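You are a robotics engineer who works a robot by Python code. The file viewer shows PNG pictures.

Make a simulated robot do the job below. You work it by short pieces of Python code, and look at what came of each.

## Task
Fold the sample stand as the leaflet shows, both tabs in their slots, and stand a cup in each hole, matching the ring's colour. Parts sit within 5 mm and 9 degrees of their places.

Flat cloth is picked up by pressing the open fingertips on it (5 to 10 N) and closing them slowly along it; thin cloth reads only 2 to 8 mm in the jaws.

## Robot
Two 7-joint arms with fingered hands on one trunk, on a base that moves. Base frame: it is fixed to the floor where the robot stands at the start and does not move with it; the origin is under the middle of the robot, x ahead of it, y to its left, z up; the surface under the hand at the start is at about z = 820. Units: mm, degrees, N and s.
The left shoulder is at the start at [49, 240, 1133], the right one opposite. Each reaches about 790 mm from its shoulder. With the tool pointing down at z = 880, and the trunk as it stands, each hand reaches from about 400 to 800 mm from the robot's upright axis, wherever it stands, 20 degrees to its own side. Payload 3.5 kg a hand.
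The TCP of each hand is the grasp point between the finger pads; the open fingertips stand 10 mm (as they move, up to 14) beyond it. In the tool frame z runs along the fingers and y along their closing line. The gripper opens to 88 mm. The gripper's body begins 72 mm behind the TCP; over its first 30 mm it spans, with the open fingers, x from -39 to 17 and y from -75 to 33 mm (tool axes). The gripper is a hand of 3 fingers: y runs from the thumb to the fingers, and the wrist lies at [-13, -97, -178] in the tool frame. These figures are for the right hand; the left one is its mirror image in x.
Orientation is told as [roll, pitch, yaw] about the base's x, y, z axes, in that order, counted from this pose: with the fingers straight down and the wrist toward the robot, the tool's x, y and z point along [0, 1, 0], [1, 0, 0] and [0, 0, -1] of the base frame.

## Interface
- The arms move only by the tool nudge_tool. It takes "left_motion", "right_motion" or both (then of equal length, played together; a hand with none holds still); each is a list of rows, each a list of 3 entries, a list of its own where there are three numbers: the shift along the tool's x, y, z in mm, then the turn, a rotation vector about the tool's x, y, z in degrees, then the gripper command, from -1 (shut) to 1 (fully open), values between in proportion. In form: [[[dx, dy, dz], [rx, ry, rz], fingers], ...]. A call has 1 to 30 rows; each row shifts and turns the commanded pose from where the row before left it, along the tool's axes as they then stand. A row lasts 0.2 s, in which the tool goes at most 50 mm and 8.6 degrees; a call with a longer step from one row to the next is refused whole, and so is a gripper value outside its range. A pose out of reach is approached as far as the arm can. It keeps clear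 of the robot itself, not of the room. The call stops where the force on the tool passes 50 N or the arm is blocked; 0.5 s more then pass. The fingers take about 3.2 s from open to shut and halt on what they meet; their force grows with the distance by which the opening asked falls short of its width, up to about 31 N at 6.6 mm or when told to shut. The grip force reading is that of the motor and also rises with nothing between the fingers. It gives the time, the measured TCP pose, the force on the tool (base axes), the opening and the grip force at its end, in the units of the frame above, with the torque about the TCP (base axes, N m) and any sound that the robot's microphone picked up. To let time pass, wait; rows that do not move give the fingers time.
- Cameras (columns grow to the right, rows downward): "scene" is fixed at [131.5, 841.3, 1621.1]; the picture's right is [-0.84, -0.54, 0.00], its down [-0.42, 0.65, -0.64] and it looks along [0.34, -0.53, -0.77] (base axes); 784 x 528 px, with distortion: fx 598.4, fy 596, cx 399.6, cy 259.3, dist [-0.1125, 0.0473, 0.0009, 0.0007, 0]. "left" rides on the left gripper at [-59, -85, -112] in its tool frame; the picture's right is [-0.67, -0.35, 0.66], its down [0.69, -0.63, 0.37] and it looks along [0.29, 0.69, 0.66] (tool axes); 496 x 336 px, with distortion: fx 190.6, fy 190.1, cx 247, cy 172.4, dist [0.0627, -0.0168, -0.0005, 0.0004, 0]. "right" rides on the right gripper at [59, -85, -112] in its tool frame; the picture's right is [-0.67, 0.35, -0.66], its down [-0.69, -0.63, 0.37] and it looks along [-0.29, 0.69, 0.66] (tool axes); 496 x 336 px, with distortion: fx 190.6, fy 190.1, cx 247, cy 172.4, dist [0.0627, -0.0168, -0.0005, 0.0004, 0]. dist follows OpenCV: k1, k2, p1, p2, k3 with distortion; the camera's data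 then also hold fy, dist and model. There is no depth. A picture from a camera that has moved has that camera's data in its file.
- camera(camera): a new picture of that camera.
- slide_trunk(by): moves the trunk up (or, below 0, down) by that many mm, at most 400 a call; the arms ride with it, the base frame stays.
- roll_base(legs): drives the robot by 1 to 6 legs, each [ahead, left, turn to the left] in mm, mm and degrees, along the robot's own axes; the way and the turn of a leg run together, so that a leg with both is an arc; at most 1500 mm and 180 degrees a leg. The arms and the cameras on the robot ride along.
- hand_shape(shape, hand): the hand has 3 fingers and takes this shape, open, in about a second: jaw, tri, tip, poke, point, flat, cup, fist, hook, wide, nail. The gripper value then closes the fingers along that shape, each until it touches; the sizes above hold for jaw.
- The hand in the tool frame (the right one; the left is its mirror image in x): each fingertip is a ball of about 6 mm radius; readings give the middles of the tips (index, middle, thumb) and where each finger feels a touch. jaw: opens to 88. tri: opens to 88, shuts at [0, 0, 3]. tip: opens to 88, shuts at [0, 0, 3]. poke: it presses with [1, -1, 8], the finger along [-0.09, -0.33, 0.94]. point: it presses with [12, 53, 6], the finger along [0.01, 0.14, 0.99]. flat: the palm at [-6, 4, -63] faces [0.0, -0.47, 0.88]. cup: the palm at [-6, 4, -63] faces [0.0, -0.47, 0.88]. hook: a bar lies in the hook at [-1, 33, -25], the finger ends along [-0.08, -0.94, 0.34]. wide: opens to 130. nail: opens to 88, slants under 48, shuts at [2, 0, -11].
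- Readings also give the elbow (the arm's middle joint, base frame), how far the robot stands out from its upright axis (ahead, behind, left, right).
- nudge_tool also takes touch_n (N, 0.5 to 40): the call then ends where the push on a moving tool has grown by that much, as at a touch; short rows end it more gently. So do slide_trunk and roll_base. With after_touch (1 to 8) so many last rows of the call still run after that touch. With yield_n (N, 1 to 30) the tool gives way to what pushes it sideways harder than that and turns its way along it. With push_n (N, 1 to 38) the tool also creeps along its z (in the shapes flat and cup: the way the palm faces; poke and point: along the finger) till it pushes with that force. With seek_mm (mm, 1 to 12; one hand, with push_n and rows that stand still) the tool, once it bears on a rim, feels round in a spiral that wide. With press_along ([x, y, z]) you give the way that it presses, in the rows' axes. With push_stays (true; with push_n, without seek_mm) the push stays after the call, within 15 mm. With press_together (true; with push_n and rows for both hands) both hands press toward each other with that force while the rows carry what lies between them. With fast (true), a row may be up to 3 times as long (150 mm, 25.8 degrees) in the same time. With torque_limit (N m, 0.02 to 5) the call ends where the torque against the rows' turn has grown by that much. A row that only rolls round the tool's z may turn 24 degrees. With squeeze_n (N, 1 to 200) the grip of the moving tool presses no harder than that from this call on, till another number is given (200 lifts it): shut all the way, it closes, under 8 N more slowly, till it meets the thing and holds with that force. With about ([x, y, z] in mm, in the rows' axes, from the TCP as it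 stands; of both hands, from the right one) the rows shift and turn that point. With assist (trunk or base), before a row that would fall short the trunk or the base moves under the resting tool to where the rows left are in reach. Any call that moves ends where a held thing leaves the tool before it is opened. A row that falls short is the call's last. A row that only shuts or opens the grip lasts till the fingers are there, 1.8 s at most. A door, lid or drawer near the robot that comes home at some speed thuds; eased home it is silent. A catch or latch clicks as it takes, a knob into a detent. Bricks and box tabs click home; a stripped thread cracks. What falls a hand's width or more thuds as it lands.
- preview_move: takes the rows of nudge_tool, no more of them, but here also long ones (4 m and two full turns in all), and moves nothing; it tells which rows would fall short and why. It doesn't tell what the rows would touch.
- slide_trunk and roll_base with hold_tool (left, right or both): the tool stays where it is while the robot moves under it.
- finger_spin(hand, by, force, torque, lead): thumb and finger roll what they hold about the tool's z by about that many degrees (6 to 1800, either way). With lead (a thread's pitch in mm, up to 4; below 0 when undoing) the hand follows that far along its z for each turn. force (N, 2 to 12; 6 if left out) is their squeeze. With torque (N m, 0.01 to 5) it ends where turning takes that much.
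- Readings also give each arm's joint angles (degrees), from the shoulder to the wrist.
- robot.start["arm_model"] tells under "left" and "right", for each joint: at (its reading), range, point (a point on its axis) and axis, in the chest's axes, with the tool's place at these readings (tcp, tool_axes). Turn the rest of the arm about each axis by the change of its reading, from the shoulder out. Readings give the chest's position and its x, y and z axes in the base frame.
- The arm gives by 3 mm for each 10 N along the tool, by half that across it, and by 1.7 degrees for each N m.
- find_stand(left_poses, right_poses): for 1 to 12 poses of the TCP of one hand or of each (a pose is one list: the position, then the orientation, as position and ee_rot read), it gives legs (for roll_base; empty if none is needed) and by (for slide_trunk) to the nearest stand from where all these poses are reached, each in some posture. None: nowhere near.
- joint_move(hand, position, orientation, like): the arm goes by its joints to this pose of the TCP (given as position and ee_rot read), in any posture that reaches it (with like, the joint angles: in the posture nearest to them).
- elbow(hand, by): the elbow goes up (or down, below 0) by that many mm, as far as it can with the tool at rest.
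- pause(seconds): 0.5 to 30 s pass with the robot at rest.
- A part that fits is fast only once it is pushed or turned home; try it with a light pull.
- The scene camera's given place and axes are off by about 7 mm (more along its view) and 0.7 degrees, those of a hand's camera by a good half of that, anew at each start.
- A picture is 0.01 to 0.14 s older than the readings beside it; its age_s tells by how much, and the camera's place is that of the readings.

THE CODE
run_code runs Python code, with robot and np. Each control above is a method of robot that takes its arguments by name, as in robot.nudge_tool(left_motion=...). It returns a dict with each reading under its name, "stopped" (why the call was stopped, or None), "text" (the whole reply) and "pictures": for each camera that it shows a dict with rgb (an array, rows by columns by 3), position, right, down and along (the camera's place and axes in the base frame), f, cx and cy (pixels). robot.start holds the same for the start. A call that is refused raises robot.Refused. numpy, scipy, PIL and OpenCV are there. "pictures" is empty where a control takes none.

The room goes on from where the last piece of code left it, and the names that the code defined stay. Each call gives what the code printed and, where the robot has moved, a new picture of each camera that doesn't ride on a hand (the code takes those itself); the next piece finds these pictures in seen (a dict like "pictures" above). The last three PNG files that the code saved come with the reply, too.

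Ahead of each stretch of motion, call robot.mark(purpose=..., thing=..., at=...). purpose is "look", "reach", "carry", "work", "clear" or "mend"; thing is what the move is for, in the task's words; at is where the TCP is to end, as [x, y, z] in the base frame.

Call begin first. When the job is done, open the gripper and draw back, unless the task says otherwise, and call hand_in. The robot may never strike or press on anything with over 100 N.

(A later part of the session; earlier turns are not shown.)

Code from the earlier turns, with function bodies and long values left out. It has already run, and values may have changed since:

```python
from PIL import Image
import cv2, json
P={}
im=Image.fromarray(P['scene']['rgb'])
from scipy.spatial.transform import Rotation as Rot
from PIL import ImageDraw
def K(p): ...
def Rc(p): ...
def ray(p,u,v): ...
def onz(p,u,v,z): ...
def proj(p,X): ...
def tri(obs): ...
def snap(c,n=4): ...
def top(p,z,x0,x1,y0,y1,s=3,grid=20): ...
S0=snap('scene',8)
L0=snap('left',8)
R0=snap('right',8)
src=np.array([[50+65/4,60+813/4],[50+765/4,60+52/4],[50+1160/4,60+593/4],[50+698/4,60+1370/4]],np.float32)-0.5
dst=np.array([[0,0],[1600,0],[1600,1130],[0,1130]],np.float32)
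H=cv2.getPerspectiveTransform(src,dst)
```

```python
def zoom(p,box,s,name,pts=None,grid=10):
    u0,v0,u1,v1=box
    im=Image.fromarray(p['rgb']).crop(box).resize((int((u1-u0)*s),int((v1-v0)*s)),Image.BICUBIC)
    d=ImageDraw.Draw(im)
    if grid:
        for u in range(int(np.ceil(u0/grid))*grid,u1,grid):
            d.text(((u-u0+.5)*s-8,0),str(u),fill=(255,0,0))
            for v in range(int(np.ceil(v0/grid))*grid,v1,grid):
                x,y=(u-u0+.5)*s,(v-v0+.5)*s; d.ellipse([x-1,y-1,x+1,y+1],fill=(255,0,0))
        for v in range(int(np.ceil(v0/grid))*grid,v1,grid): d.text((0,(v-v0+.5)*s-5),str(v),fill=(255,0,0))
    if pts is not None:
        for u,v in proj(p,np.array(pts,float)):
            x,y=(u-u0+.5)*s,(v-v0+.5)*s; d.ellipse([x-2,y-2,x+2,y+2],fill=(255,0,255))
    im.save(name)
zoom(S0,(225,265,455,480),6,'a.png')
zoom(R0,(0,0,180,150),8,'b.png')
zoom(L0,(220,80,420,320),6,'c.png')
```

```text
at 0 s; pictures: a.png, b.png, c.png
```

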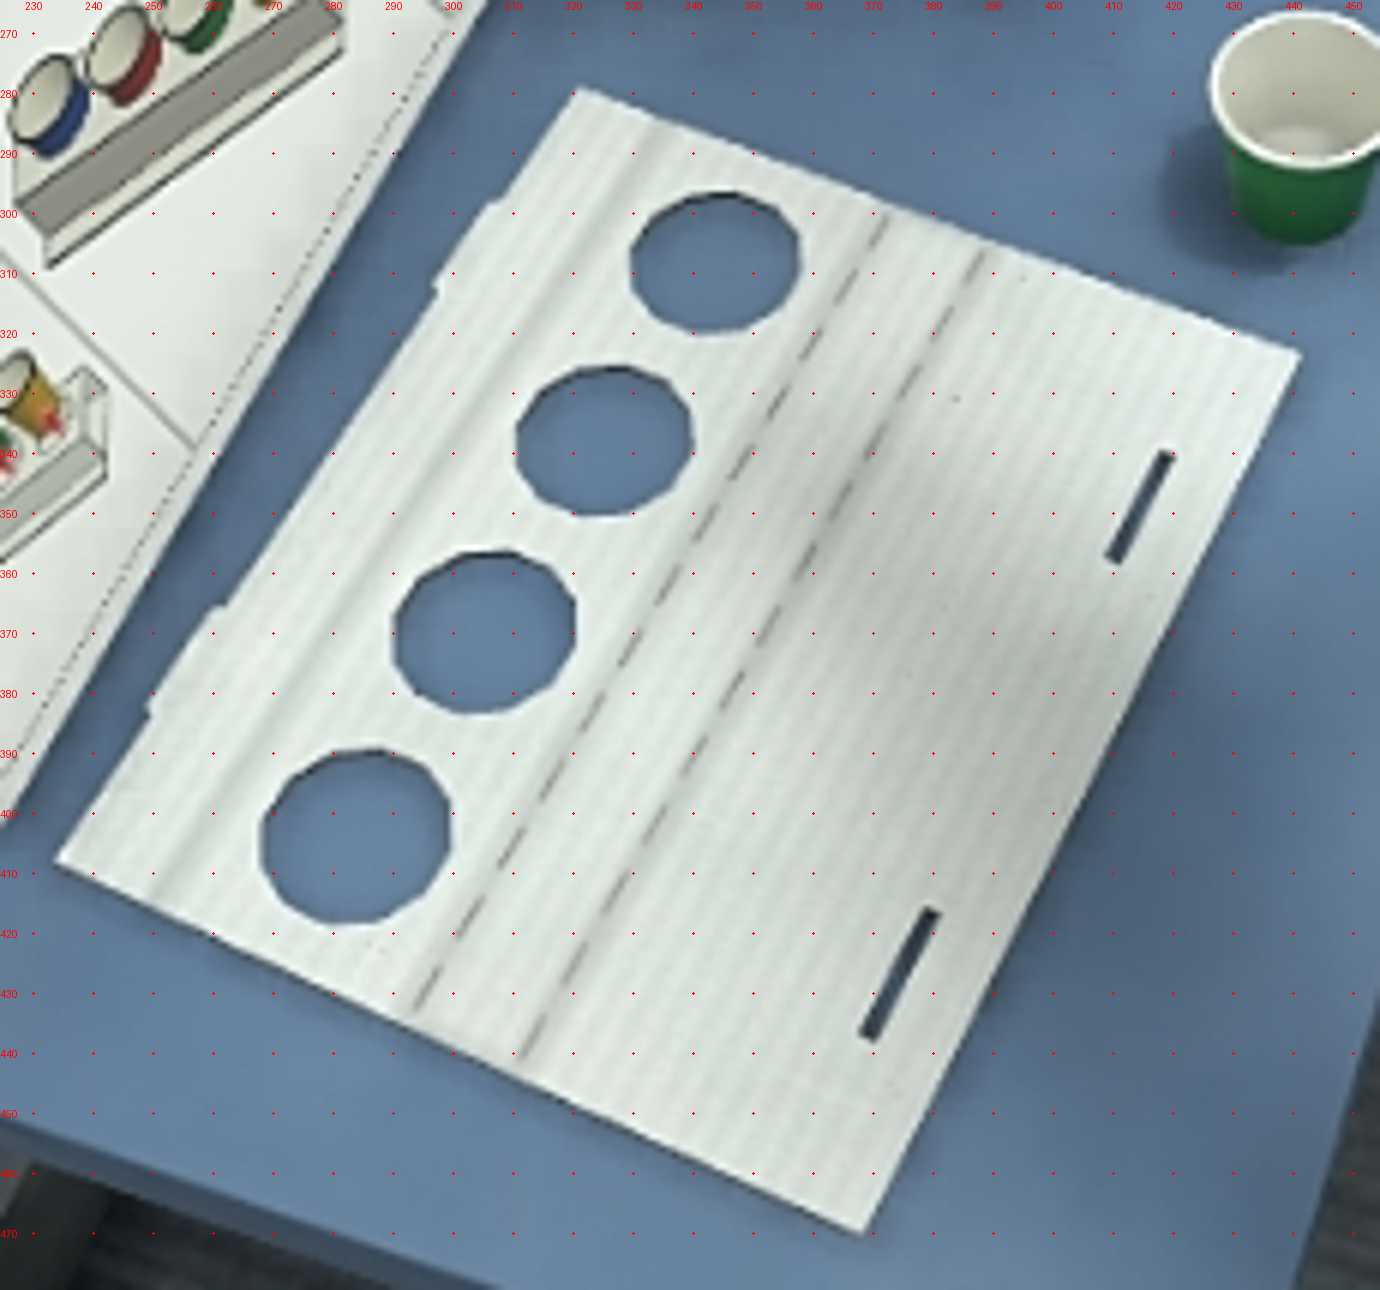

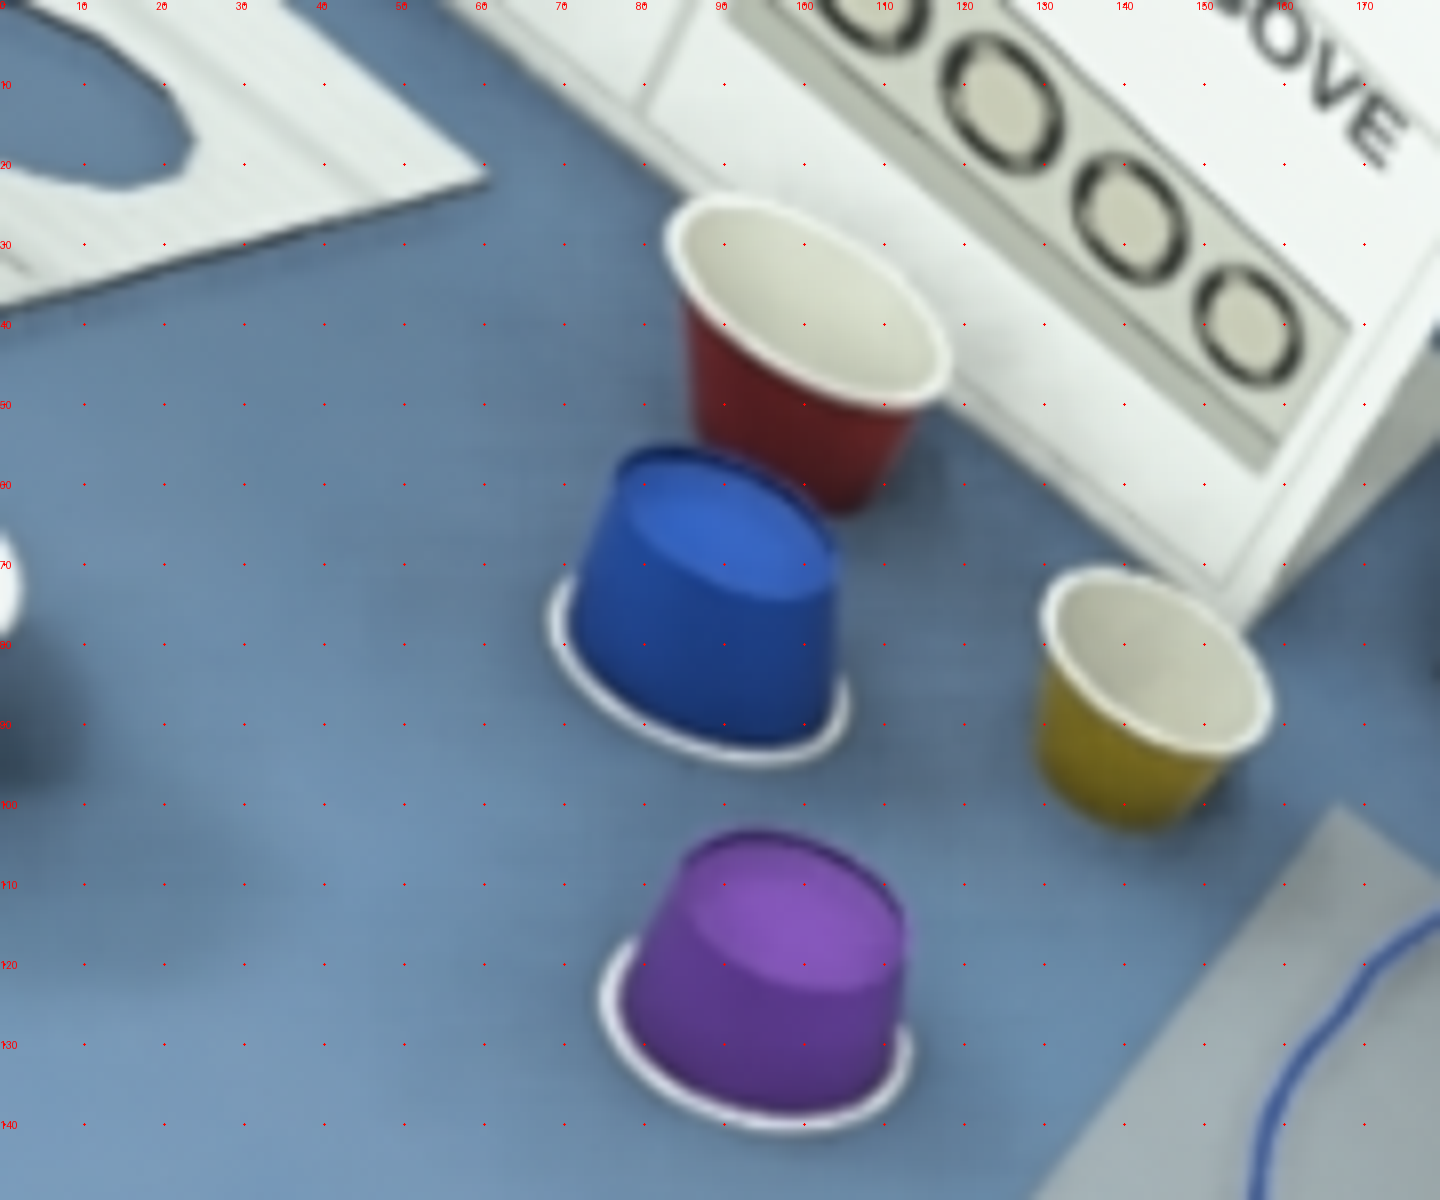

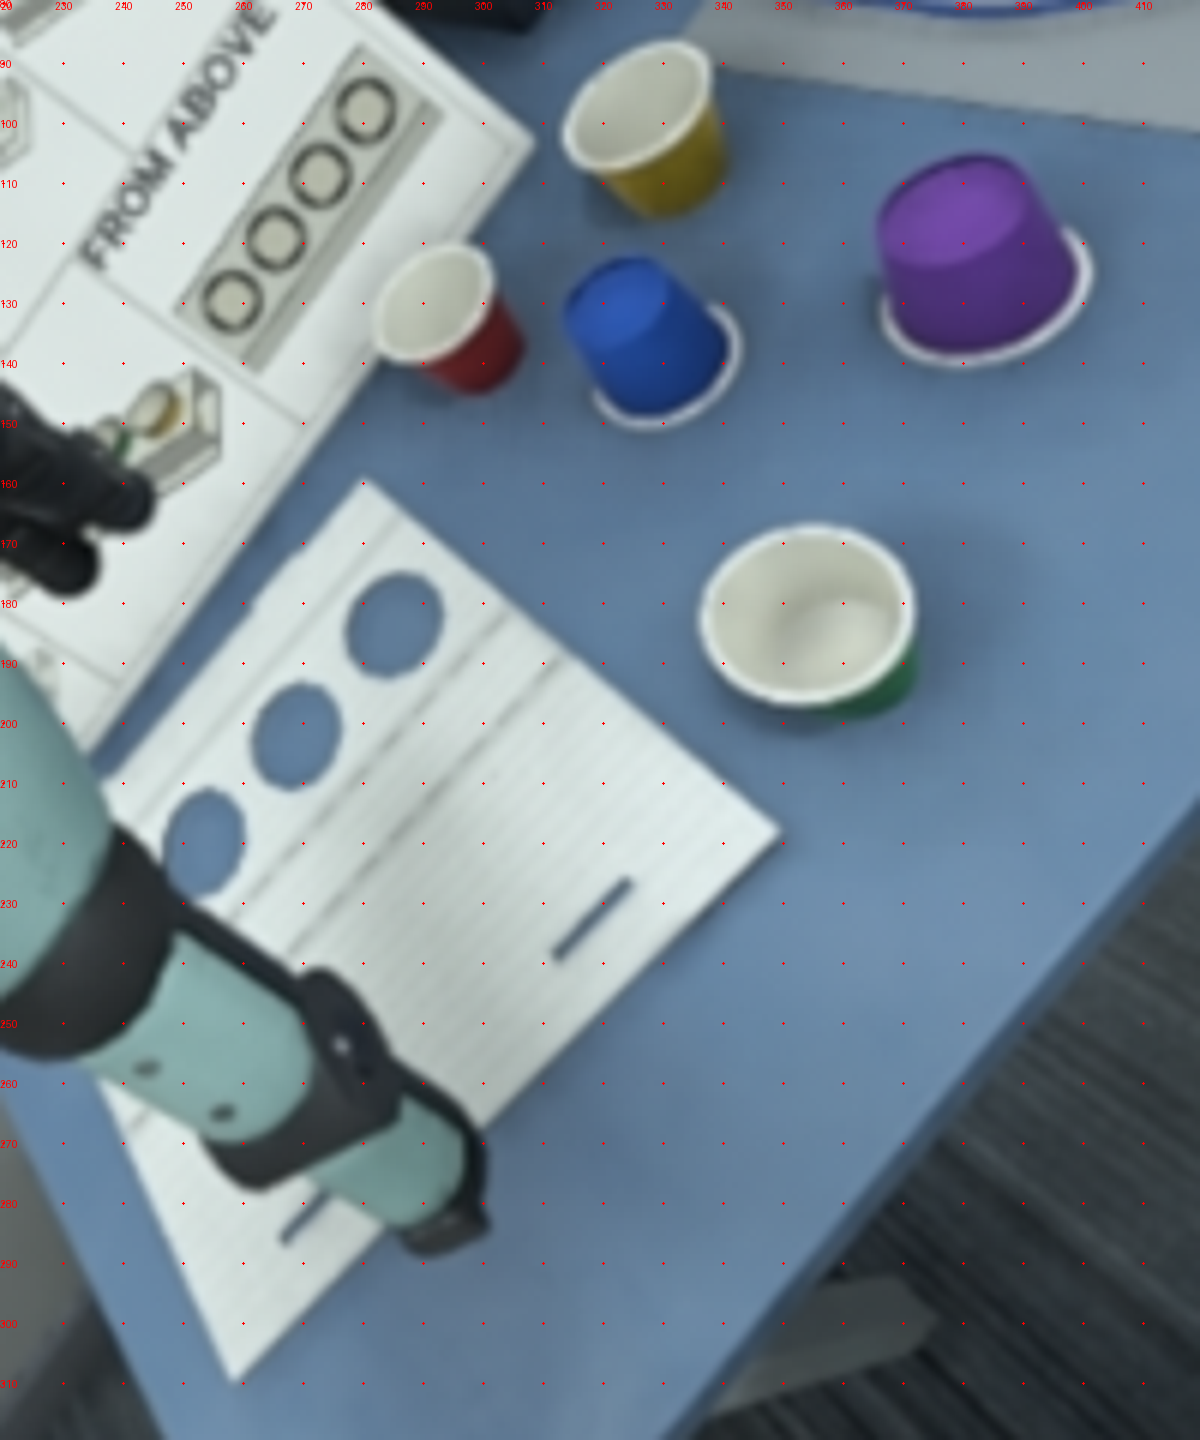

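```python
from scipy.optimize import least_squares
np.set_printoptions(precision=2,suppress=True,linewidth=160)
def zs(x,y): return (225+x/6-.5,265+y/6-.5)
def zl(x,y): return (220+x/6-.5,80+y/6-.5)
def zr(x,y): return (x/8-.5,y/8-.5)
F={'FR':[(S0,*zs(579,86)),(L0,*zl(364,476)),(R0,*zr(490,175))],
'NR':[(S0,*zs(1303,354)),(L0,*zl(783,829))],
'NL':[(S0,*zs(863,1235)),(L0,*zl(233,1386))],
'slotR':[(S0,*zs(1140,507)),(L0,*zl(593,920))],
'h4':[(S0,*zs(716,263)),(L0,*zl(394,625))],
'h3':[(S0,*zs(605,441)),(L0,*zl(296,736))],
'leafBR':[(S0,50+1160/4-.5,60+593/4-.5),(L0,*zl(537,143)),(R0,*zr(1243,640))],
'green':[(S0,442.5,279),(L0,*zl(808,615))],
'red':[(S0,50+1169/4-.5,60+699/4-.5),(L0,*zl(433,303)),(R0,*zr(808,301))],
'leafTR':[(S0,50+765/4-.5,60+52/4-.5),(L0,637/3-.5,60/3-.5)],
}
for k,o in F.items(): print(k,*tri(o))
for k,(x,y) in dict(FL=(53,860),FR=(579,86),NR=(1303,354),NL=(863,1235),AL=(521,1060),AR=(982,254),BL=(416,1010),BR=(887,217),CL=(150,895),CR=(660,122),sL0=(866,1040),sL1=(934,909),sR0=(1112,563),sR1=(1168,452)).items(): print(k,onz(S0,*zs(x,y),823))
for u,v,z in [(520,440,250),(572,338,250),(535,480,200),(660,520,250),(390,520,700),(66,392,820),(428,520,820),(552,110,820)]: print((u,v),onz(S0,u,v,z))
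Image.fromarray(S0['rgb']).resize((1568,1056),Image.LANCZOS).save('a.png')
```

```text
FR [574.83 394.88 827.12] [array([ 1., -2.]), array([-0.9,  2.5]), array([3. , 1.5])]
NR [362.42 360.4  816.92] [array([-0.5, -0.4]), array([0.4, 0.5])]
NL [324.53 623.14 821.49] [array([-1.1, -0.8]), array([0.5, 1. ])]
slotR [373.68 424.9  818.38] [array([-0.6, -0.5]), array([0.4, 0.5])]
h4 [513.1  420.47 817.22] [array([-0.8, -1.3]), array([0.5, 0.9])]
h3 [503.73 483.09 818.5 ] [array([-1. , -1.5]), array([0.5, 1. ])]
leafBR [646.27 244.15 827.5 ] [array([ 1.5, -1.1]), array([-1.3,  2.3]), array([1.6, 0.6])]
green [391.54 311.07 858.94] [array([-0., -0.]), array([0., 0.])]
red [577.76 324.15 870.23] [array([ 1.8, -1.4]), array([-1.4,  2.7]), array([3. , 1.4])]
leafTR [ 803.03  272.45 1084.82] [array([ 0.7, -3.4]), array([0.6, 3.1])]
FL [538.73 655.49 823.  ]
FR [575.92 396.82 823.  ]
NR [359.66 364.28 823.  ]
NL [322.28 623.66 823.  ]
AL [412.51 632.87 823.  ]
AR [448.98 383.34 823.  ]
BL [440.77 636.68 823.  ]
BR [477.54 387.12 823.  ]
CL [512.83 649.27 823.  ]
CR [549.12 394.63 823.  ]
sL0 [348.15 584.82 823.  ]
sL1 [353.3  548.76 823.  ]
sR0 [368.31 445.45 823.  ]
sR1 [373.74 409.56 823.  ]
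(520, 440) [194.86 209.95 250.  ]
(572, 338) [ 202.24 -127.69  250.  ]
(535, 480) [121.57 259.34 200.  ]
(660, 520) [-158.95  214.72  250.  ]
(390, 520) [281.44 635.45 700.  ]
(66, 392) [772.17 779.81 820.  ]
(428, 520) [220.57 635.64 820.  ]
(552, 110) [ 438.55 -259.96  820.  ]
at 0 s; pictures: a.png
```

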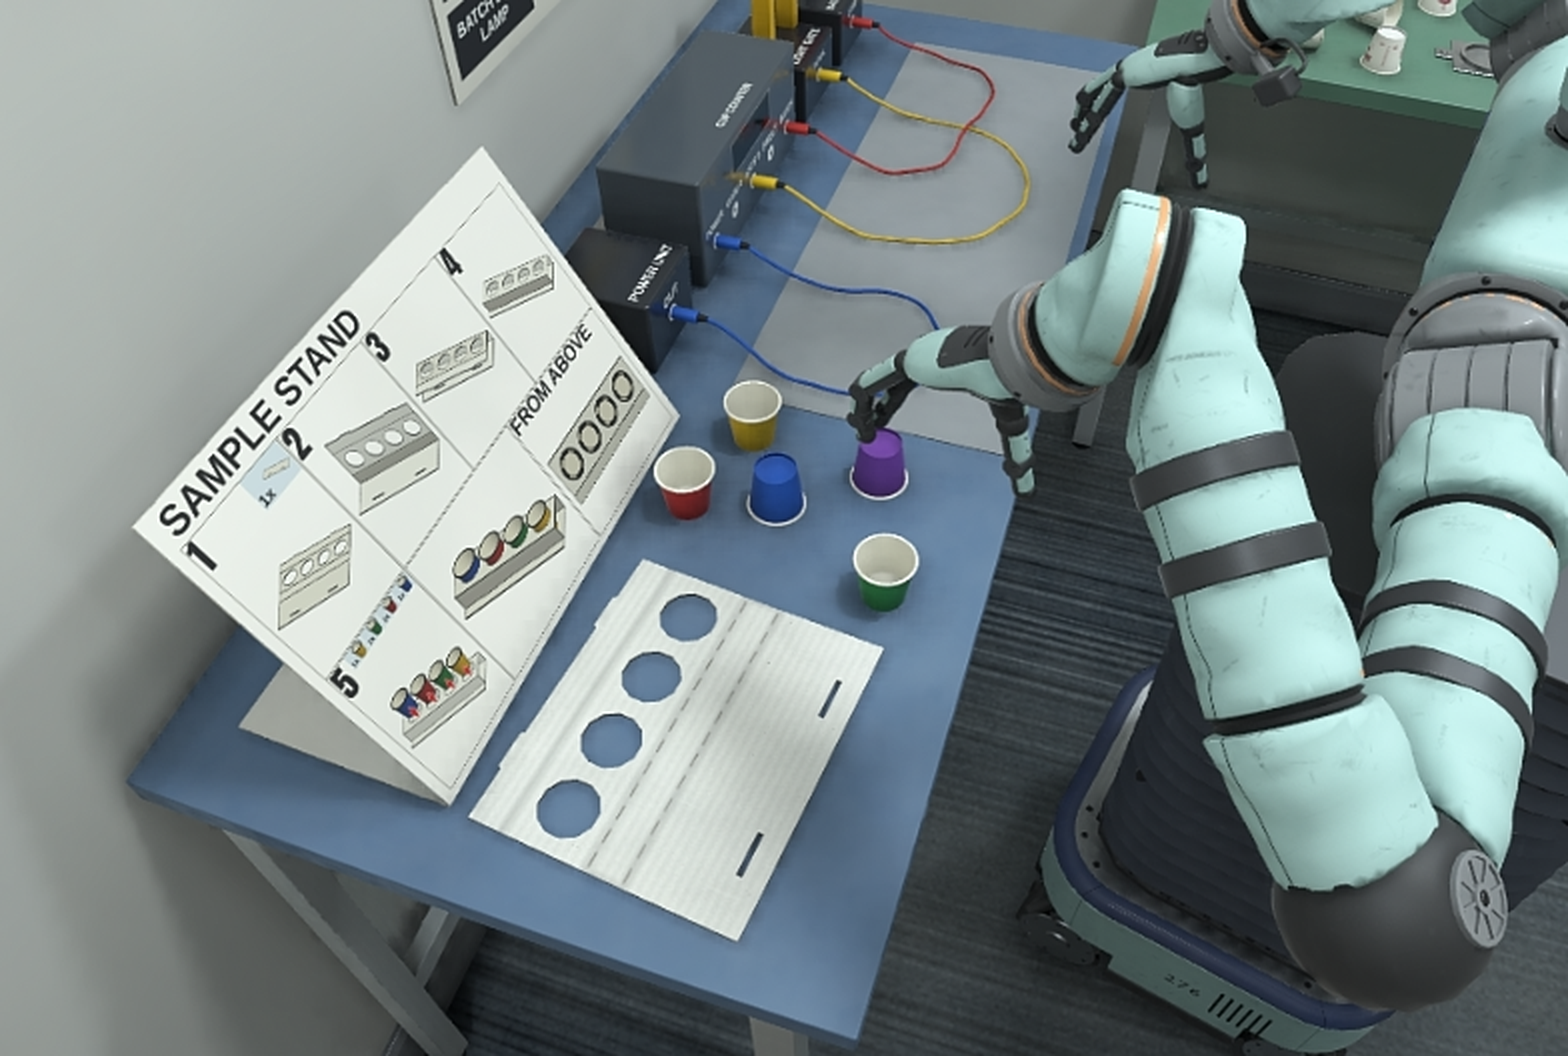

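```python
AM=robot.start['arm_model']
B0=np.array([[0,1,0],[1,0,0],[0,0,-1.]]).T
def R_of(rpy): return Rot.from_euler('xyz',rpy,degrees=True).as_matrix()@B0
def rpy_of(R): return Rot.from_matrix(R@B0.T).as_euler('xyz',degrees=True)
def rv(ax,deg):
    ax=np.asarray(ax,float); ax=ax/np.linalg.norm(ax); t=np.radians(deg)
    Kx=np.array([[0,-ax[2],ax[1]],[ax[2],0,-ax[0]],[-ax[1],ax[0],0]]); return np.eye(3)+np.sin(t)*Kx+(1-np.cos(t))*Kx@Kx
def ortho(M): U,S,V=np.linalg.svd(M); return U@V
def fk(h,q,chest):
    m=AM[h]; R=chest[1].copy(); t=np.array(chest[0],float); pts=[];axs=[]
    for i in range(7):
        p=np.array(m['point'][i]);a=np.array(m['axis'][i])
        pts.append(R@p+t);axs.append(R@a)
        Ri=rv(a,q[i]-m['at'][i]); t=t+R@(p-Ri@p); R=R@Ri
    return R@np.array(m['tcp'])+t,R@ortho(np.array(m['tool_axes']).T),np.array(pts),np.array(axs)
def ik(h,p,R,q0,chest,n=60,ns=0.0):
    q=np.array(q0,float); rg=np.array(AM[h]['range']); mid=rg.mean(1); hw=(rg[:,1]-rg[:,0])/2
    for it in range(n):
        x,Rx,pts,axs=fk(h,q,chest)
        e=np.r_[(p-x)/300,Rot.from_matrix(R@Rx.T).as_rotvec()]
        if np.linalg.norm(e)<1e-3 and (ns==0 or it>6): break
        J=np.c_[np.cross(axs,x-pts)/300,axs].T
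        Ji=J.T@np.linalg.inv(J@J.T+1e-3*np.eye(6))
        dq=Ji@e
        if ns and it<6: dq+=(np.eye(7)-Ji@J)@(-ns*((q-mid)/hw)**3)
        dq*=min(1,0.35/np.abs(dq).max())
        q=np.clip(q+np.degrees(dq),rg[:,0]+2,rg[:,1]-2)
    x,Rx,pts,axs=fk(h,q,chest)
    return q,np.linalg.norm(p-x),np.degrees(Rot.from_matrix(R@Rx.T).magnitude()),pts
def chest_of(r): return (np.array(r['chest position']),ortho(np.array(r['chest axes']).T))
C0=chest_of(robot.start)
def chest_at(x,y,hd,dz=0):
    Rz=rv([0,0,1],hd); return (np.array([x,y,dz])+Rz@(C0[0]-[0,2.9,0]),Rz@C0[1])
TH=8.3; O=np.array([322.5,623.0,820.]); Z=np.array([0,0,1.])
ES=np.array([np.cos(np.radians(TH)),np.sin(np.radians(TH)),0]); EU=np.cross(Z,ES)
def W3(s,u,z): return O+s*ES+u*EU+z*Z
def dirv(a): return np.cos(np.radians(a))*ES+np.sin(np.radians(a))*Z
def wallpose(A,B,C,phi=0,var=2,off=15,depth=12):
    c=W3(90.5,-depth,2)+28.5*dirv(A)+72*dirv(A+B); Wd=A+B+C
    y=-dirv(Wd+90) if var==2 else dirv(Wd+90)
    z=-EU*np.cos(np.radians(phi))+dirv(Wd)*np.sin(np.radians(phi))
    return c+off*dirv(Wd),np.array([np.cross(y,z),y,z]).T
path=[(80,b,0) for b in range(0,91,15)]+[(72,90,c) for c in range(15,91,15)]+[(90,90,90)]
qL=robot.start['left_joint angles']; qR=robot.start['right_joint angles']
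for st in [(-150,380,8),(-100,550,0),(-60,600,-15),(-40,700,-25)]:
  for var in (2,):
    ch=chest_at(*st); print(st,var)
    q=np.array(qL); x,Rx,_,_=fk('left',q,ch); p,R=wallpose(*path[0],var=var)
    r=Rot.from_matrix(R@Rx.T).as_rotvec()
    for t in np.linspace(0,1,10): q,*_=ik('left',x+(p-x)*t,Rot.from_rotvec(r*t).as_matrix()@Rx,q,ch,ns=.1)
    for a in path:
        q,e1,e2,pts=ik('left',*wallpose(*a,var=var),q,ch,ns=.1)
        print(a,q.round(),round(e1),round(e2),pts[3].round(),pts[5].round())
```

```text
(-150, 380, 8) 2
(80, 0, 0) [ 35.  31.  -6.  77. 119. -55.  43.] 0 0 [ 26. 778. 913.] [311. 789. 940.]
(80, 15, 0) [ 31.  23.   3.  79. 122. -60.  25.] 0 0 [  8. 745. 884.] [291. 786. 916.]
(80, 30, 0) [ 29.  15.  11.  78. 128. -69.   7.] 0 0 [  1. 711. 867.] [278. 784. 887.]
(80, 45, 0) [ 29.   9.  18.  74. 137. -82.  -8.] 0 0 [  2. 686. 860.] [272. 783. 855.]
(80, 60, 0) [ 31.   6.  24.  66. 146. -98. -21.] 0 0 [ 13. 672. 863.] [275. 784. 824.]
(80, 75, 0) [  35.    6.   28.   54.  157. -116.  -30.] 0 0 [ 34. 673. 874.] [286. 785. 794.]
(80, 90, 0) [  47.    6.   50.   34.  162. -153.  -25.] 1 0 [ 81. 672. 906.] [304. 788. 768.]
(72, 90, 15) [  51.   10.   49.   23.  162. -162.  -25.] 19 8 [100. 692. 929.] [321. 791. 775.]
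(72, 90, 30) [  61.    1.  120.   24.  162. -162.  121.] 167 139 [113. 644. 932.] [300. 721. 729.]
(72, 90, 45) [  84.   15.  -63.   18.  162. -162.  170.] 61 126 [ 188.  631. 1069.] [ 467.  604. 1004.]
(72, 90, 60) [  66.   20.   11.    9.  162. -162.  170.] 63 104 [ 154.  708. 1012.] [397. 788. 882.]
(72, 90, 75) [  66.   22.    7.   10.  162. -162.  170.] 43 89 [ 150.  718. 1011.] [392. 808. 885.]
(72, 90, 90) [  74.   22.   -3.   11.  162. -162.  170.] 97 78 [ 172.  702. 1052.] [435. 779. 965.]
(90, 90, 90) [  74.   21.  -13.   11.  162. -162.  170.] 90 57 [ 173.  691. 1047.] [438. 755. 958.]
(-100, 550, 0) 2
(80, 0, 0) [ 26.  39. -27. 107.  66. -20.  86.] 0 0 [ 80. 957. 908.] [311. 789. 940.]
(80, 15, 0) [ 25.  43. -34. 108.  63.  -1.  68.] 0 0 [ 73. 973. 917.] [291. 786. 916.]
(80, 30, 0) [ 28.  48. -44. 107.  52.  20.  58.] 0 0 [ 79. 986. 933.] [278. 784. 887.]
(80, 45, 0) [ 28.  47. -49. 102.  36.  36.  51.] 0 0 [ 80. 983. 930.] [272. 783. 855.]
(80, 60, 0) [ 28.  45. -52.  96.  21.  51.  44.] 0 0 [ 81. 972. 921.] [275. 784. 824.]
(80, 75, 0) [ 29.  41. -52.  87.   5.  66.  35.] 0 0 [ 86. 956. 910.] [286. 785. 794.]
(80, 90, 0) [ 31.  37. -52.  77. -10.  81.  24.] 0 0 [ 96. 935. 901.] [304. 788. 768.]
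(72, 90, 15) [ 33.  36. -50.  74. -14.  85.  20.] 0 0 [106. 930. 904.] [322. 790. 775.]
(72, 90, 30) [ 36.  34. -50.  68. -26.  96.   8.] 0 0 [123. 918. 907.] [347. 794. 776.]
(72, 90, 45) [ 39.  33. -50.  62. -37. 105.  -6.] 0 0 [140. 909. 915.] [371. 798. 784.]
(72, 90, 60) [ 43.  33. -50.  59. -46. 112. -20.] 0 0 [156. 904. 925.] [391. 801. 798.]
(72, 90, 75) [ 46.  34. -52.  59. -53. 114. -32.] 0 0 [169. 906. 938.] [408. 803. 817.]
(72, 90, 90) [ 49.  36. -54.  60. -58. 112. -42.] 0 0 [178. 912. 952.] [419. 805. 839.]
(90, 90, 90) [ 49.  39. -55.  65. -63. 105. -53.] 0 0 [175. 923. 957.] [413. 804. 848.]
(-60, 600, -15) 2
(80, 0, 0) [  1.  26.  -6. 126.  53. -34.  90.] 0 0 [ 82. 941. 856.] [311. 789. 940.]
(80, 15, 0) [ -2.  29. -11. 125.  50. -15.  71.] 0 0 [ 68. 959. 864.] [291. 786. 916.]
(80, 30, 0) [ -3.  37. -20. 123.  44.   7.  55.] 0 0 [ 76. 989. 883.] [278. 784. 887.]
(80, 45, 0) [ -1.  42. -28. 118.  31.  27.  45.] 0 0 [  92. 1003.  896.] [272. 783. 855.]
(80, 60, 0) [  2.  42. -33. 112.  17.  43.  37.] 0 0 [ 102. 1002.  896.] [275. 784. 824.]
(80, 75, 0) [  4.  41. -35. 104.   3.  57.  29.] 0 0 [113. 993. 891.] [286. 785. 794.]
(80, 90, 0) [  7.  39. -37.  95. -10.  71.  19.] 0 0 [126. 980. 886.] [304. 788. 768.]
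(72, 90, 15) [ 10.  40. -36.  94. -14.  74.  16.] 0 0 [138. 979. 889.] [322. 790. 775.]
(72, 90, 30) [ 13.  40. -36.  90. -24.  82.   6.] 0 0 [155. 974. 891.] [347. 794. 776.]
(72, 90, 45) [ 16.  41. -36.  87. -33.  88.  -4.] 0 0 [172. 972. 897.] [371. 798. 784.]
(72, 90, 60) [ 19.  43. -36.  86. -40.  91. -14.] 0 0 [188. 973. 906.] [391. 801. 798.]
(72, 90, 75) [ 22.  45. -37.  87. -47.  92. -23.] 0 0 [202. 977. 917.] [408. 803. 817.]
(72, 90, 90) [ 24.  48. -37.  89. -52.  90. -31.] 0 0 [214. 983. 931.] [419. 805. 839.]
(90, 90, 90) [ 24.  51. -39.  92. -59.  84. -40.] 0 0 [215. 992. 939.] [413. 804. 848.]
(-40, 700, -25) 2
(80, 0, 0) [ -3.  13. -10. 131.  27. -38. 103.] 0 0 [109. 965. 837.] [311. 789. 940.]
(80, 15, 0) [ -7.  14. -14. 130.  18. -21.  89.] 0 0 [ 89. 975. 841.] [291. 786. 916.]
(80, 30, 0) [ -9.  15. -18. 126.   8.  -2.  76.] 0 0 [ 79. 987. 845.] [278. 784. 887.]
(80, 45, 0) [-10.  17. -20. 121.  -1.  15.  64.] 0 0 [ 78. 995. 848.] [272. 783. 855.]
(80, 60, 0) [ -9.  19. -22. 114. -10.  32.  52.] 0 0 [ 86. 999. 848.] [275. 784. 824.]
(80, 75, 0) [ -6.  20. -23. 107. -18.  47.  39.] 0 0 [101. 999. 848.] [286. 785. 794.]
(80, 90, 0) [ -3.  21. -24.  99. -26.  61.  26.] 0 0 [123. 997. 847.] [304. 788. 768.]
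(72, 90, 15) [ -0.  24. -24.  99. -28.  63.  22.] 0 0 [ 141. 1001.  850.] [322. 790. 775.]
(72, 90, 30) [  3.  27. -25.  96. -34.  70.  12.] 0 0 [ 166. 1003.  854.] [347. 794. 776.]
(72, 90, 45) [  7.  30. -26.  94. -40.  74.   2.] 0 0 [ 191. 1008.  862.] [371. 798. 784.]
(72, 90, 60) [ 10.  33. -27.  94. -46.  77.  -7.] 0 0 [ 213. 1014.  872.] [391. 801. 798.]
(72, 90, 75) [ 13.  37. -28.  95. -51.  76. -14.] 0 0 [ 233. 1021.  884.] [408. 803. 817.]
(72, 90, 90) [ 15.  41. -29.  98. -56.  74. -20.] 0 0 [ 251. 1030.  898.] [419. 805. 839.]
(90, 90, 90) [ 16.  45. -32. 101. -63.  69. -28.] 0 0 [ 259. 1039.  909.] [413. 804. 848.]
at 0 s; pictures: none, as the robot has not moved
```

```python
a=top(S0,0,-800,1500,-800,1800,0.35,200); b=top(L0,0,-800,1500,-800,1800,0.35,200)
im=Image.new('RGB',(a.width*2,a.height)); im.paste(a,(0,0)); im.paste(b,(a.width,0)); im.save('a.png')
def pose6(p,R): return [float(v) for v in np.r_[p,rpy_of(R)]]
def Rzy(z,y):
    z=np.array(z,float); z/=np.linalg.norm(z); y=np.array(y,float); y=y-z*(y@z); y/=np.linalg.norm(y); return np.array([np.cross(y,z),y,z]).T
Rhold=Rzy(dirv(-55),EU)
lp=[pose6(*wallpose(*a)) for a in [(80,0,0),(80,45,0),(80,90,0),(72,90,45),(72,90,90),(90,90,90)]]
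rp=[pose6(W3(6,-190,12),Rhold)]
print(lp,rp)
print(robot.find_stand(left_poses=lp,right_poses=rp))
```

```text
[[433.63064825078624, 627.085187309835, 935.74529547291, -90.0, 10.000000000000002, 8.299999999999992], [369.3030200063694, 617.7008012378923, 921.3332488139902, -90.0, -35.00000000000001, 8.300000000000006], [333.9006326058858, 612.5361514551847, 865.1744124178708, -90.00000000000003, -80.0, 8.300000000000018], [341.5151510611003, 613.6469895644984, 864.544476813315, 90.00000000000001, -63.0, -171.70000000000002], [350.1535557918778, 614.9071965276916, 857.0884865649808, 90.0, -18.0, -171.70000000000002], [342.5385015097877, 613.7962802496904, 835.5, 90.0, -1.2722218725854067e-14, -171.70000000000002]] [[355.8648329245987, 435.8562372829017, 832.0, -35.000000000000014, 0.0, 98.3]]
{'stopped': None, 'text': 'legs: [[0.0, 300.0, 0.0]]\nby: -100.0', 'legs': [[0.0, 300.0, 0.0]], 'by': -100.0, 'pictures': {}}
at 0 s; pictures: scene, a.png
```

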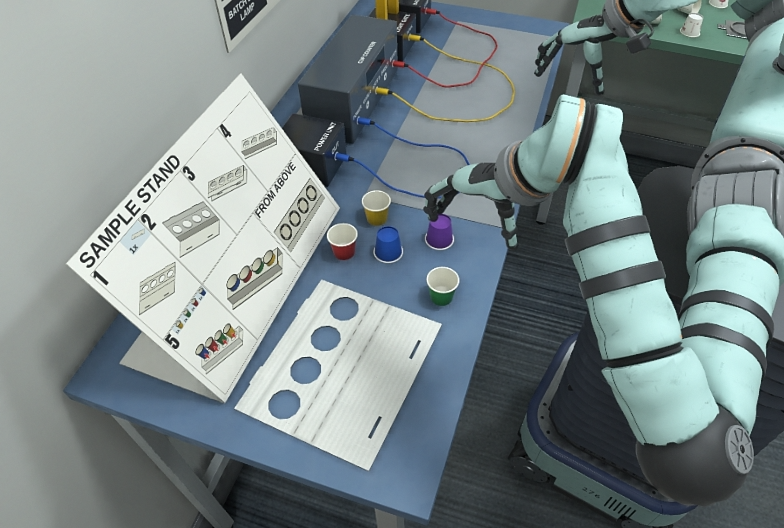

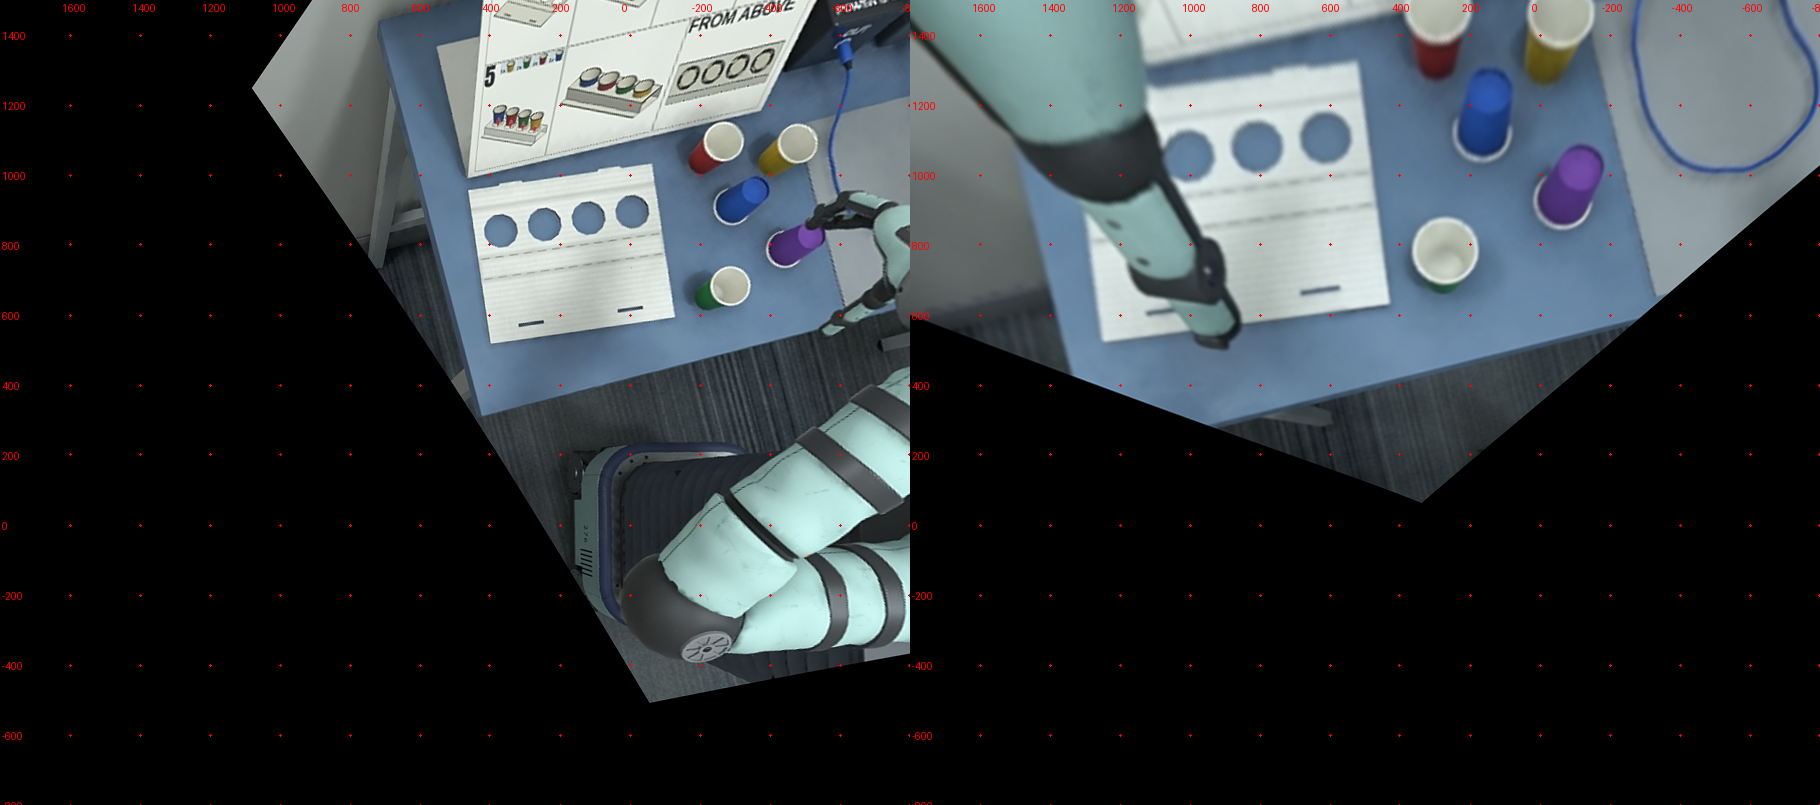

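```python
def cur(r,h): return np.array(r[h+'_position'],float),R_of(r[h+'_ee_rot'])
def torows(p,R,poses,g):
    rows=[]
    for i,(p1,R1) in enumerate(poses):
        gi=g[i] if np.ndim(g) else g
        rows.append([[float(v) for v in R.T@(p1-p)],[float(v) for v in Rot.from_matrix(R.T@R1).as_rotvec(degrees=True)],float(gi)]); p,R=p1,R1
    return rows
def rel(st,poses):
    Rz=rv(Z,-st[2]); return [(Rz@(p-[st[0],st[1],0])+[0,2.9,0],Rz@R) for p,R in poses]
RholdL=Rzy(-EU-Z,ES)
pw,Rw=wallpose(80,0,0)
LP=[(W3(40,-20,12),RholdL),(pw+50*EU,Rw)]+[wallpose(*a) for a in path]
RP=[(W3(155,-131,5),Rzy(-Z,EU))]+[(W3(90.5,-131,2)+64*dirv(a),Rzy(dirv(-90+.7*a),EU)) for a in (35,70,100)]+[(W3(7,-131,10),Rhold)]
for st in [(-120,480,0),(-100,550,0),(-110,560,-8),(-60,600,-15),(-150,520,-10)]:
    print(st)
    r=robot.preview_move(left_motion=torows(*cur(robot.start,'left'),rel(st,LP),1)); print(' L',r['text'])
    r=robot.preview_move(right_motion=torows(*cur(robot.start,'right'),rel(st,RP),1)); print(' R',r['text'])
```

```text
(-120, 480, 0)
 L left hand would fall short: row 11, 12, 13, 14, 15, 16 (row 11: joint 5 at its end (1 is at the shoulder); short by 2.0 mm and 9.0 degrees; another posture of the arm reaches the last pose; with assist the robot looks for a place from which the rows are in reach)
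left fingertips at the last pose, as now bent (base frame): [[414.0, 126.0, 832.0], [413.0, 125.0, 846.0], [512.0, 142.0, 837.0]]
 R right hand would fall short: row 1, 4, 5 (row 1: the arm is stretched; short by 15.0 mm and 4.0 degrees; another posture of the arm reaches the last pose; with assist the robot looks for a place from which the rows are in reach)
right fingertips at the last pose, as now bent (base frame): [[458.0, 64.0, 827.0], [470.0, 67.0, 834.0], [476.0, -33.0, 831.0]]
(-100, 550, 0)
 L left hand would fall short: row 1, 2, 3, 4, 5, 6, 7, 8, 9, 10, 11, 12, 13, 14, 15, 16 (row 1: joint 1, 2, 7 at its end (1 is at the shoulder); short by 104.0 mm and 11.0 degrees; another posture of the arm reaches the last pose; with assist the robot looks for a place from which the rows are in reach)
left fingertips at the last pose, as now bent (base frame): [[394.0, 56.0, 832.0], [393.0, 55.0, 846.0], [492.0, 72.0, 837.0]]
 R right hand would fall short: row 3, 4, 5 (row 3: joint 5, 7 at its end (1 is at the shoulder); short by 3.0 mm and 2.0 degrees; another posture of the arm reaches the last pose; with assist the robot looks for a place from which the rows are in reach)
right fingertips at the last pose, as now bent (base frame): [[438.0, -6.0, 827.0], [450.0, -3.0, 834.0], [456.0, -103.0, 831.0]]
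(-110, 560, -8)
 L left hand would fall short: row 1, 2, 3, 4, 5, 6, 7, 8, 9, 10, 11, 12, 13, 14, 15, 16 (row 1: joint 1, 7 at its end (1 is at the shoulder); short by 96.0 mm and 12.0 degrees; another posture of the arm reaches the last pose; with assist the robot looks for a place from which the rows are in reach)
left fingertips at the last pose, as now bent (base frame): [[394.0, 102.0, 832.0], [393.0, 101.0, 846.0], [488.0, 131.0, 837.0]]
 R right hand would fall short: row 1, 4, 5 (row 1: the arm is stretched; short by 17.0 mm and 5.0 degrees; another posture of the arm reaches the last pose; with assist the robot looks for a place from which the rows are in reach)
right fingertips at the last pose, as now bent (base frame): [[446.0, 47.0, 827.0], [457.0, 51.0, 834.0], [477.0, -47.0, 831.0]]
(-60, 600, -15)
 L left hand would fall short: row 1, 2, 3, 4, 5, 6, 7, 8, 9, 10, 11, 12, 13, 14, 15, 16 (row 1: joint 1, 4 at its end (1 is at the shoulder); short by 289.0 mm and 37.0 degrees; another posture of the arm reaches the last pose; with assist the robot looks for a place from which the rows are in reach)
left fingertips at the last pose, as now bent (base frame): [[341.0, 98.0, 832.0], [340.0, 97.0, 846.0], [431.0, 138.0, 837.0]]
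 R right hand would fall short: row 4, 5 (row 4: joint 5, 7 at its end (1 is at the shoulder); short by 33.0 mm and 21.0 degrees; another posture of the arm reaches the last pose; with assist the robot looks for a place from which the rows are in reach)
right fingertips at the last pose, as now bent (base frame): [[399.0, 49.0, 827.0], [410.0, 55.0, 834.0], [442.0, -40.0, 831.0]]
(-150, 520, -10)
 L every row is in reach
left fingertips at the last pose, as now bent (base frame): [[422.0, 162.0, 832.0], [422.0, 161.0, 846.0], [516.0, 194.0, 837.0]]
 R right hand would fall short: row 1, 2, 3, 4, 5 (row 1: joint 7 at its end (1 is at the shoulder); short by 170.0 mm and 46.0 degrees; another posture of the arm reaches the last pose; with assist the robot looks for a place from which the rows are in reach)
right fingertips at the last pose, as now bent (base frame): [[476.0, 109.0, 827.0], [487.0, 114.0, 834.0], [511.0, 16.0, 831.0]]
at 0 s; pictures: scene
```

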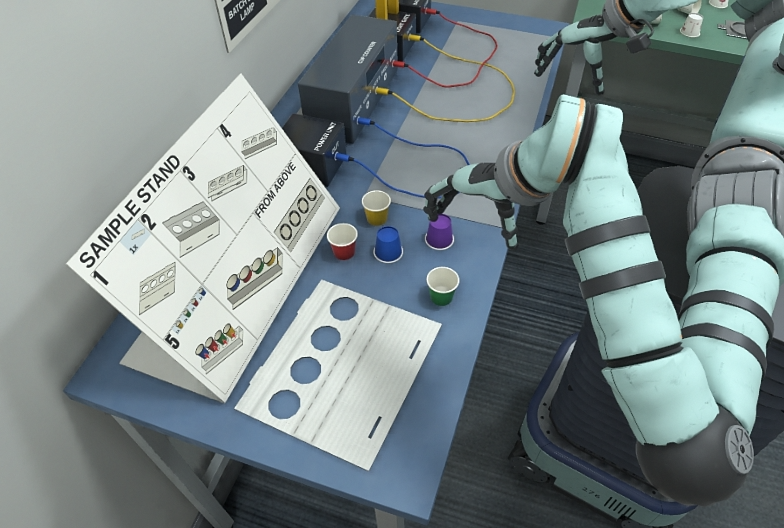

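```python
rng=np.random.default_rng(0)
def margin(h,q):
    rg=np.array(AM[h]['range']); return min((q-rg[:,0]).min(),(rg[:,1]-q).min())
def sols(h,p,R,ch,n=25):
    rg=np.array(AM[h]['range']); out=[]
    for i in range(n):
        q0=np.r_[rng.uniform(0,60),rng.uniform(20,70),rng.uniform(-40,40),rng.uniform(60,120),rng.uniform(-140,140,3)]
        q,e1,e2,pts=ik(h,p,R,q0,ch)
        if e1<1 and e2<1:
            for k in range(3): q,e1,e2,pts=ik(h,p,R,q,ch,ns=.3)
            if e1<1 and not any(np.abs(q-o)[4:].max()<50 for o in out): out.append(q)
    return out
def follow(h,q,poses,ch,verbose=False):
    m=999; m6=999
    for p,R in poses:
        x,Rx,_,_=fk(h,q,ch); r=Rot.from_matrix(R@Rx.T).as_rotvec()
        n=int(max(np.linalg.norm(p-x)/40,np.degrees(np.linalg.norm(r))/12))+1
        for t in np.linspace(0,1,n+1)[1:]:
            q,e1,e2,pts=ik(h,x+(p-x)*t,Rot.from_rotvec(r*t).as_matrix()@Rx,q,ch,ns=.1)
            m=min(m,margin(h,q)-e1-e2); m6=min(m6,abs(q[5]))
        if verbose: print('   ',q.round(),round(e1),round(e2),pts[3].round())
    return m,m6,q
LP[1]=(pw+50*EU,Rw)
for st in [(-100,520,-5),(-80,560,-8)]:
    ch=chest_at(*st); print(st)
    for h,PP in (('left',LP[:3]+LP[4::2]+LP[-1:]),('right',RP)):
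        for q in sols(h,*PP[0],ch):
            m,m6,_=follow(h,q,PP,ch); print(h,q.round(),round(m),round(m6))
            if m>10: follow(h,q,PP,ch,True)
```

```text
(-100, 520, -5)
left [  73.   70. -102.  126.  155.   50.  -32.] 10 9
left [  99.   59. -134.  125.   -9.  -58. -154.] -18 36
left [  9.  29. -16. 124.  45. -67.  81.] -93 21
(-80, 560, -8)
left [  4.  19. -15. 129.  38. -73.  80.] 15 5
    [  4.  20. -16. 129.  38. -72.  81.] 0 0 [ 30. 880. 843.]
    [  5.  33.  -2. 118.  83. -35.  69.] 0 0 [ 47. 949. 876.]
    [  9.  27.  -7. 117.  69. -36.  79.] 0 0 [ 65. 914. 861.]
    [ 14.  53. -37. 116.  64.  23.  41.] 0 0 [ 101. 1005.  939.]
    [ 16.  51. -46. 105.  25.  51.  34.] 0 0 [106. 992. 927.]
    [ 19.  43. -47.  88.  -6.  77.  18.] 0 0 [118. 959. 904.]
    [ 24.  42. -44.  81. -22.  90.   5.] 0 0 [142. 947. 907.]
    [ 31.  42. -44.  75. -41. 101. -17.] 0 0 [171. 939. 920.]
    [ 36.  47. -46.  77. -53. 101. -37.] 0 0 [195. 948. 946.]
    [ 37.  49. -49.  81. -58.  94. -47.] 0 0 [195. 958. 955.]
left [ 63.  67. -92. 131. 155.  61. -43.] 9 24
right [ 85.  10. -70.  27. -88.  84.  72.] 4 35
right [ 78.   3. -26.  26. 101. -98. -53.] 24 42
    [ 78.   3. -25.  26. 100. -98. -53.] 0 0 [ 247.  346. 1040.]
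    [ 58.  16. -32.  76.  88. -84. -46.] 0 0 [200. 259. 960.]
    [ 45.  24. -35. 102.  67. -64. -52.] 0 0 [142. 210. 918.]
    [ 31.  26. -38. 113.  46. -42. -66.] 0 0 [ 74. 193. 882.]
    [ 37.  32. -42. 116.  69. -70. -35.] 0 0 [100. 167. 910.]
right [  99.    7. -135.   26. -149.  -75.  -78.] -166 7
right [ 88. -15.  84.  27. 114. 108.  42.] -160 95
right [  80.  -11.   43.   26.   40. -111.  -59.] 3 54
at 0 s; pictures: none, as the robot has not moved
```

```python
for y in (1300,1500,1700,1900):
    print(y,robot.find_stand(left_poses=[pose6(np.array([0,y,1100.]),Rzy([0,1,-1],[0,1,1]))])['text'])
st=(-70,560,5); ch=chest_at(*st)
for h,PP,q0 in (('left',LP[:3]+LP[4::2]+LP[-1:],[40,60,-70,125,120,20,10]),('left',LP[:3]+LP[4::2]+LP[-1:],[4,19,-15,129,38,-73,80]),('right',RP,[78,3,-26,46,101,-98,-53])):
    q,*_=ik(h,*PP[0],q0,ch); print(h,follow(h,q,PP,ch,True))
```

```text
1300 legs: [[75.0, 450.0, 0.0], [0.0, 0.0, 30.0]]
by: 0.0
1500 legs: None
by: None
1700 legs: None
by: None
1900 legs: None
by: None
    [  81.   51. -105.  122.  159.   56.  -36.] 0 0 [ 231.  973. 1099.]
    [ 44.  61. -59. 111. 111.  11.  44.] 0 0 [ 117. 1043. 1013.]
    [ 58.  57. -75. 110. 118.  24.  35.] 0 0 [ 168. 1019. 1036.]
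    [ 41.  51. -64. 109.  72.  32.  36.] 0 0 [ 120. 1011.  966.]
    [ 36.  45. -65.  98.  30.  54.  33.] 0 0 [108. 990. 934.]
    [ 36.  36. -63.  79.  -3.  79.  18.] 0 0 [114. 952. 908.]
    [ 40.  33. -59.  70. -21.  93.   5.] 0 0 [136. 935. 911.]
    [ 46.  31. -58.  63. -42. 107. -19.] 0 0 [165. 922. 926.]
    [ 51.  33. -60.  64. -54. 107. -40.] 0 0 [186. 929. 952.]
    [ 52.  36. -62.  68. -59. 100. -51.] 0 0 [185. 940. 959.]
left (np.float64(4.96062243298928), np.float64(11.10694621580902), array([ 51.8 ,  35.88, -61.68,  68.47, -59.16,  99.82, -50.56]))
    [ 15.  15. -26. 121.  39. -73.  78.] 0 0 [ 24. 870. 840.]
    [ 19.  27. -14. 110.  83. -39.  68.] 0 0 [ 43. 935. 868.]
    [ 22.  22. -19. 109.  70. -37.  76.] 0 0 [ 61. 906. 860.]
    [ 13.  18. -20. 108. 112. -26.  -1.] 0 0 [ 13. 887. 843.]
    [  8.  -1.  -5.  96. 137. -65. -40.] 0 0 [-12. 797. 829.]
    [ 14.  -3.   0.  78. 155. -99. -62.] 0 0 [ 24. 787. 833.]
    [  23.   -3.    5.   69.  162. -119.  -69.] 0 0 [ 68. 787. 844.]
    [  31.    0.    5.   62.  162. -143.  -80.] 30 9 [111. 800. 861.]
    [  36.    9.   -7.   63.  162. -142. -109.] 22 6 [137. 837. 878.]
    [  35.   12.  -12.   68.  159. -136. -129.] 0 0 [131. 853. 877.]
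left (np.float64(-36.33819272287547), np.float64(11.041024471973055), array([  35.13,   12.21,  -12.4 ,   67.55,  158.83, -136.47, -128.81]))
    [  57.   24.  -25.   66.  106. -102.  -32.] 0 0 [272. 283. 969.]
    [ 46.  33. -27.  96.  88. -84. -36.] 0 0 [232. 225. 942.]
    [ 31.  36. -26. 117.  63. -65. -43.] 0 0 [170. 188. 910.]
    [ 16.  34. -27. 126.  38. -43. -58.] 0 0 [ 92. 177. 878.]
    [ 21.  41. -31. 129.  64. -71. -29.] 0 0 [121. 153. 905.]
right (np.float64(14.099589329568909), np.float64(43.02170822624476), array([ 21.33,  41.49, -31.04, 129.48,  64.17, -71.33, -29.38]))
at 0 s; pictures: scene
```

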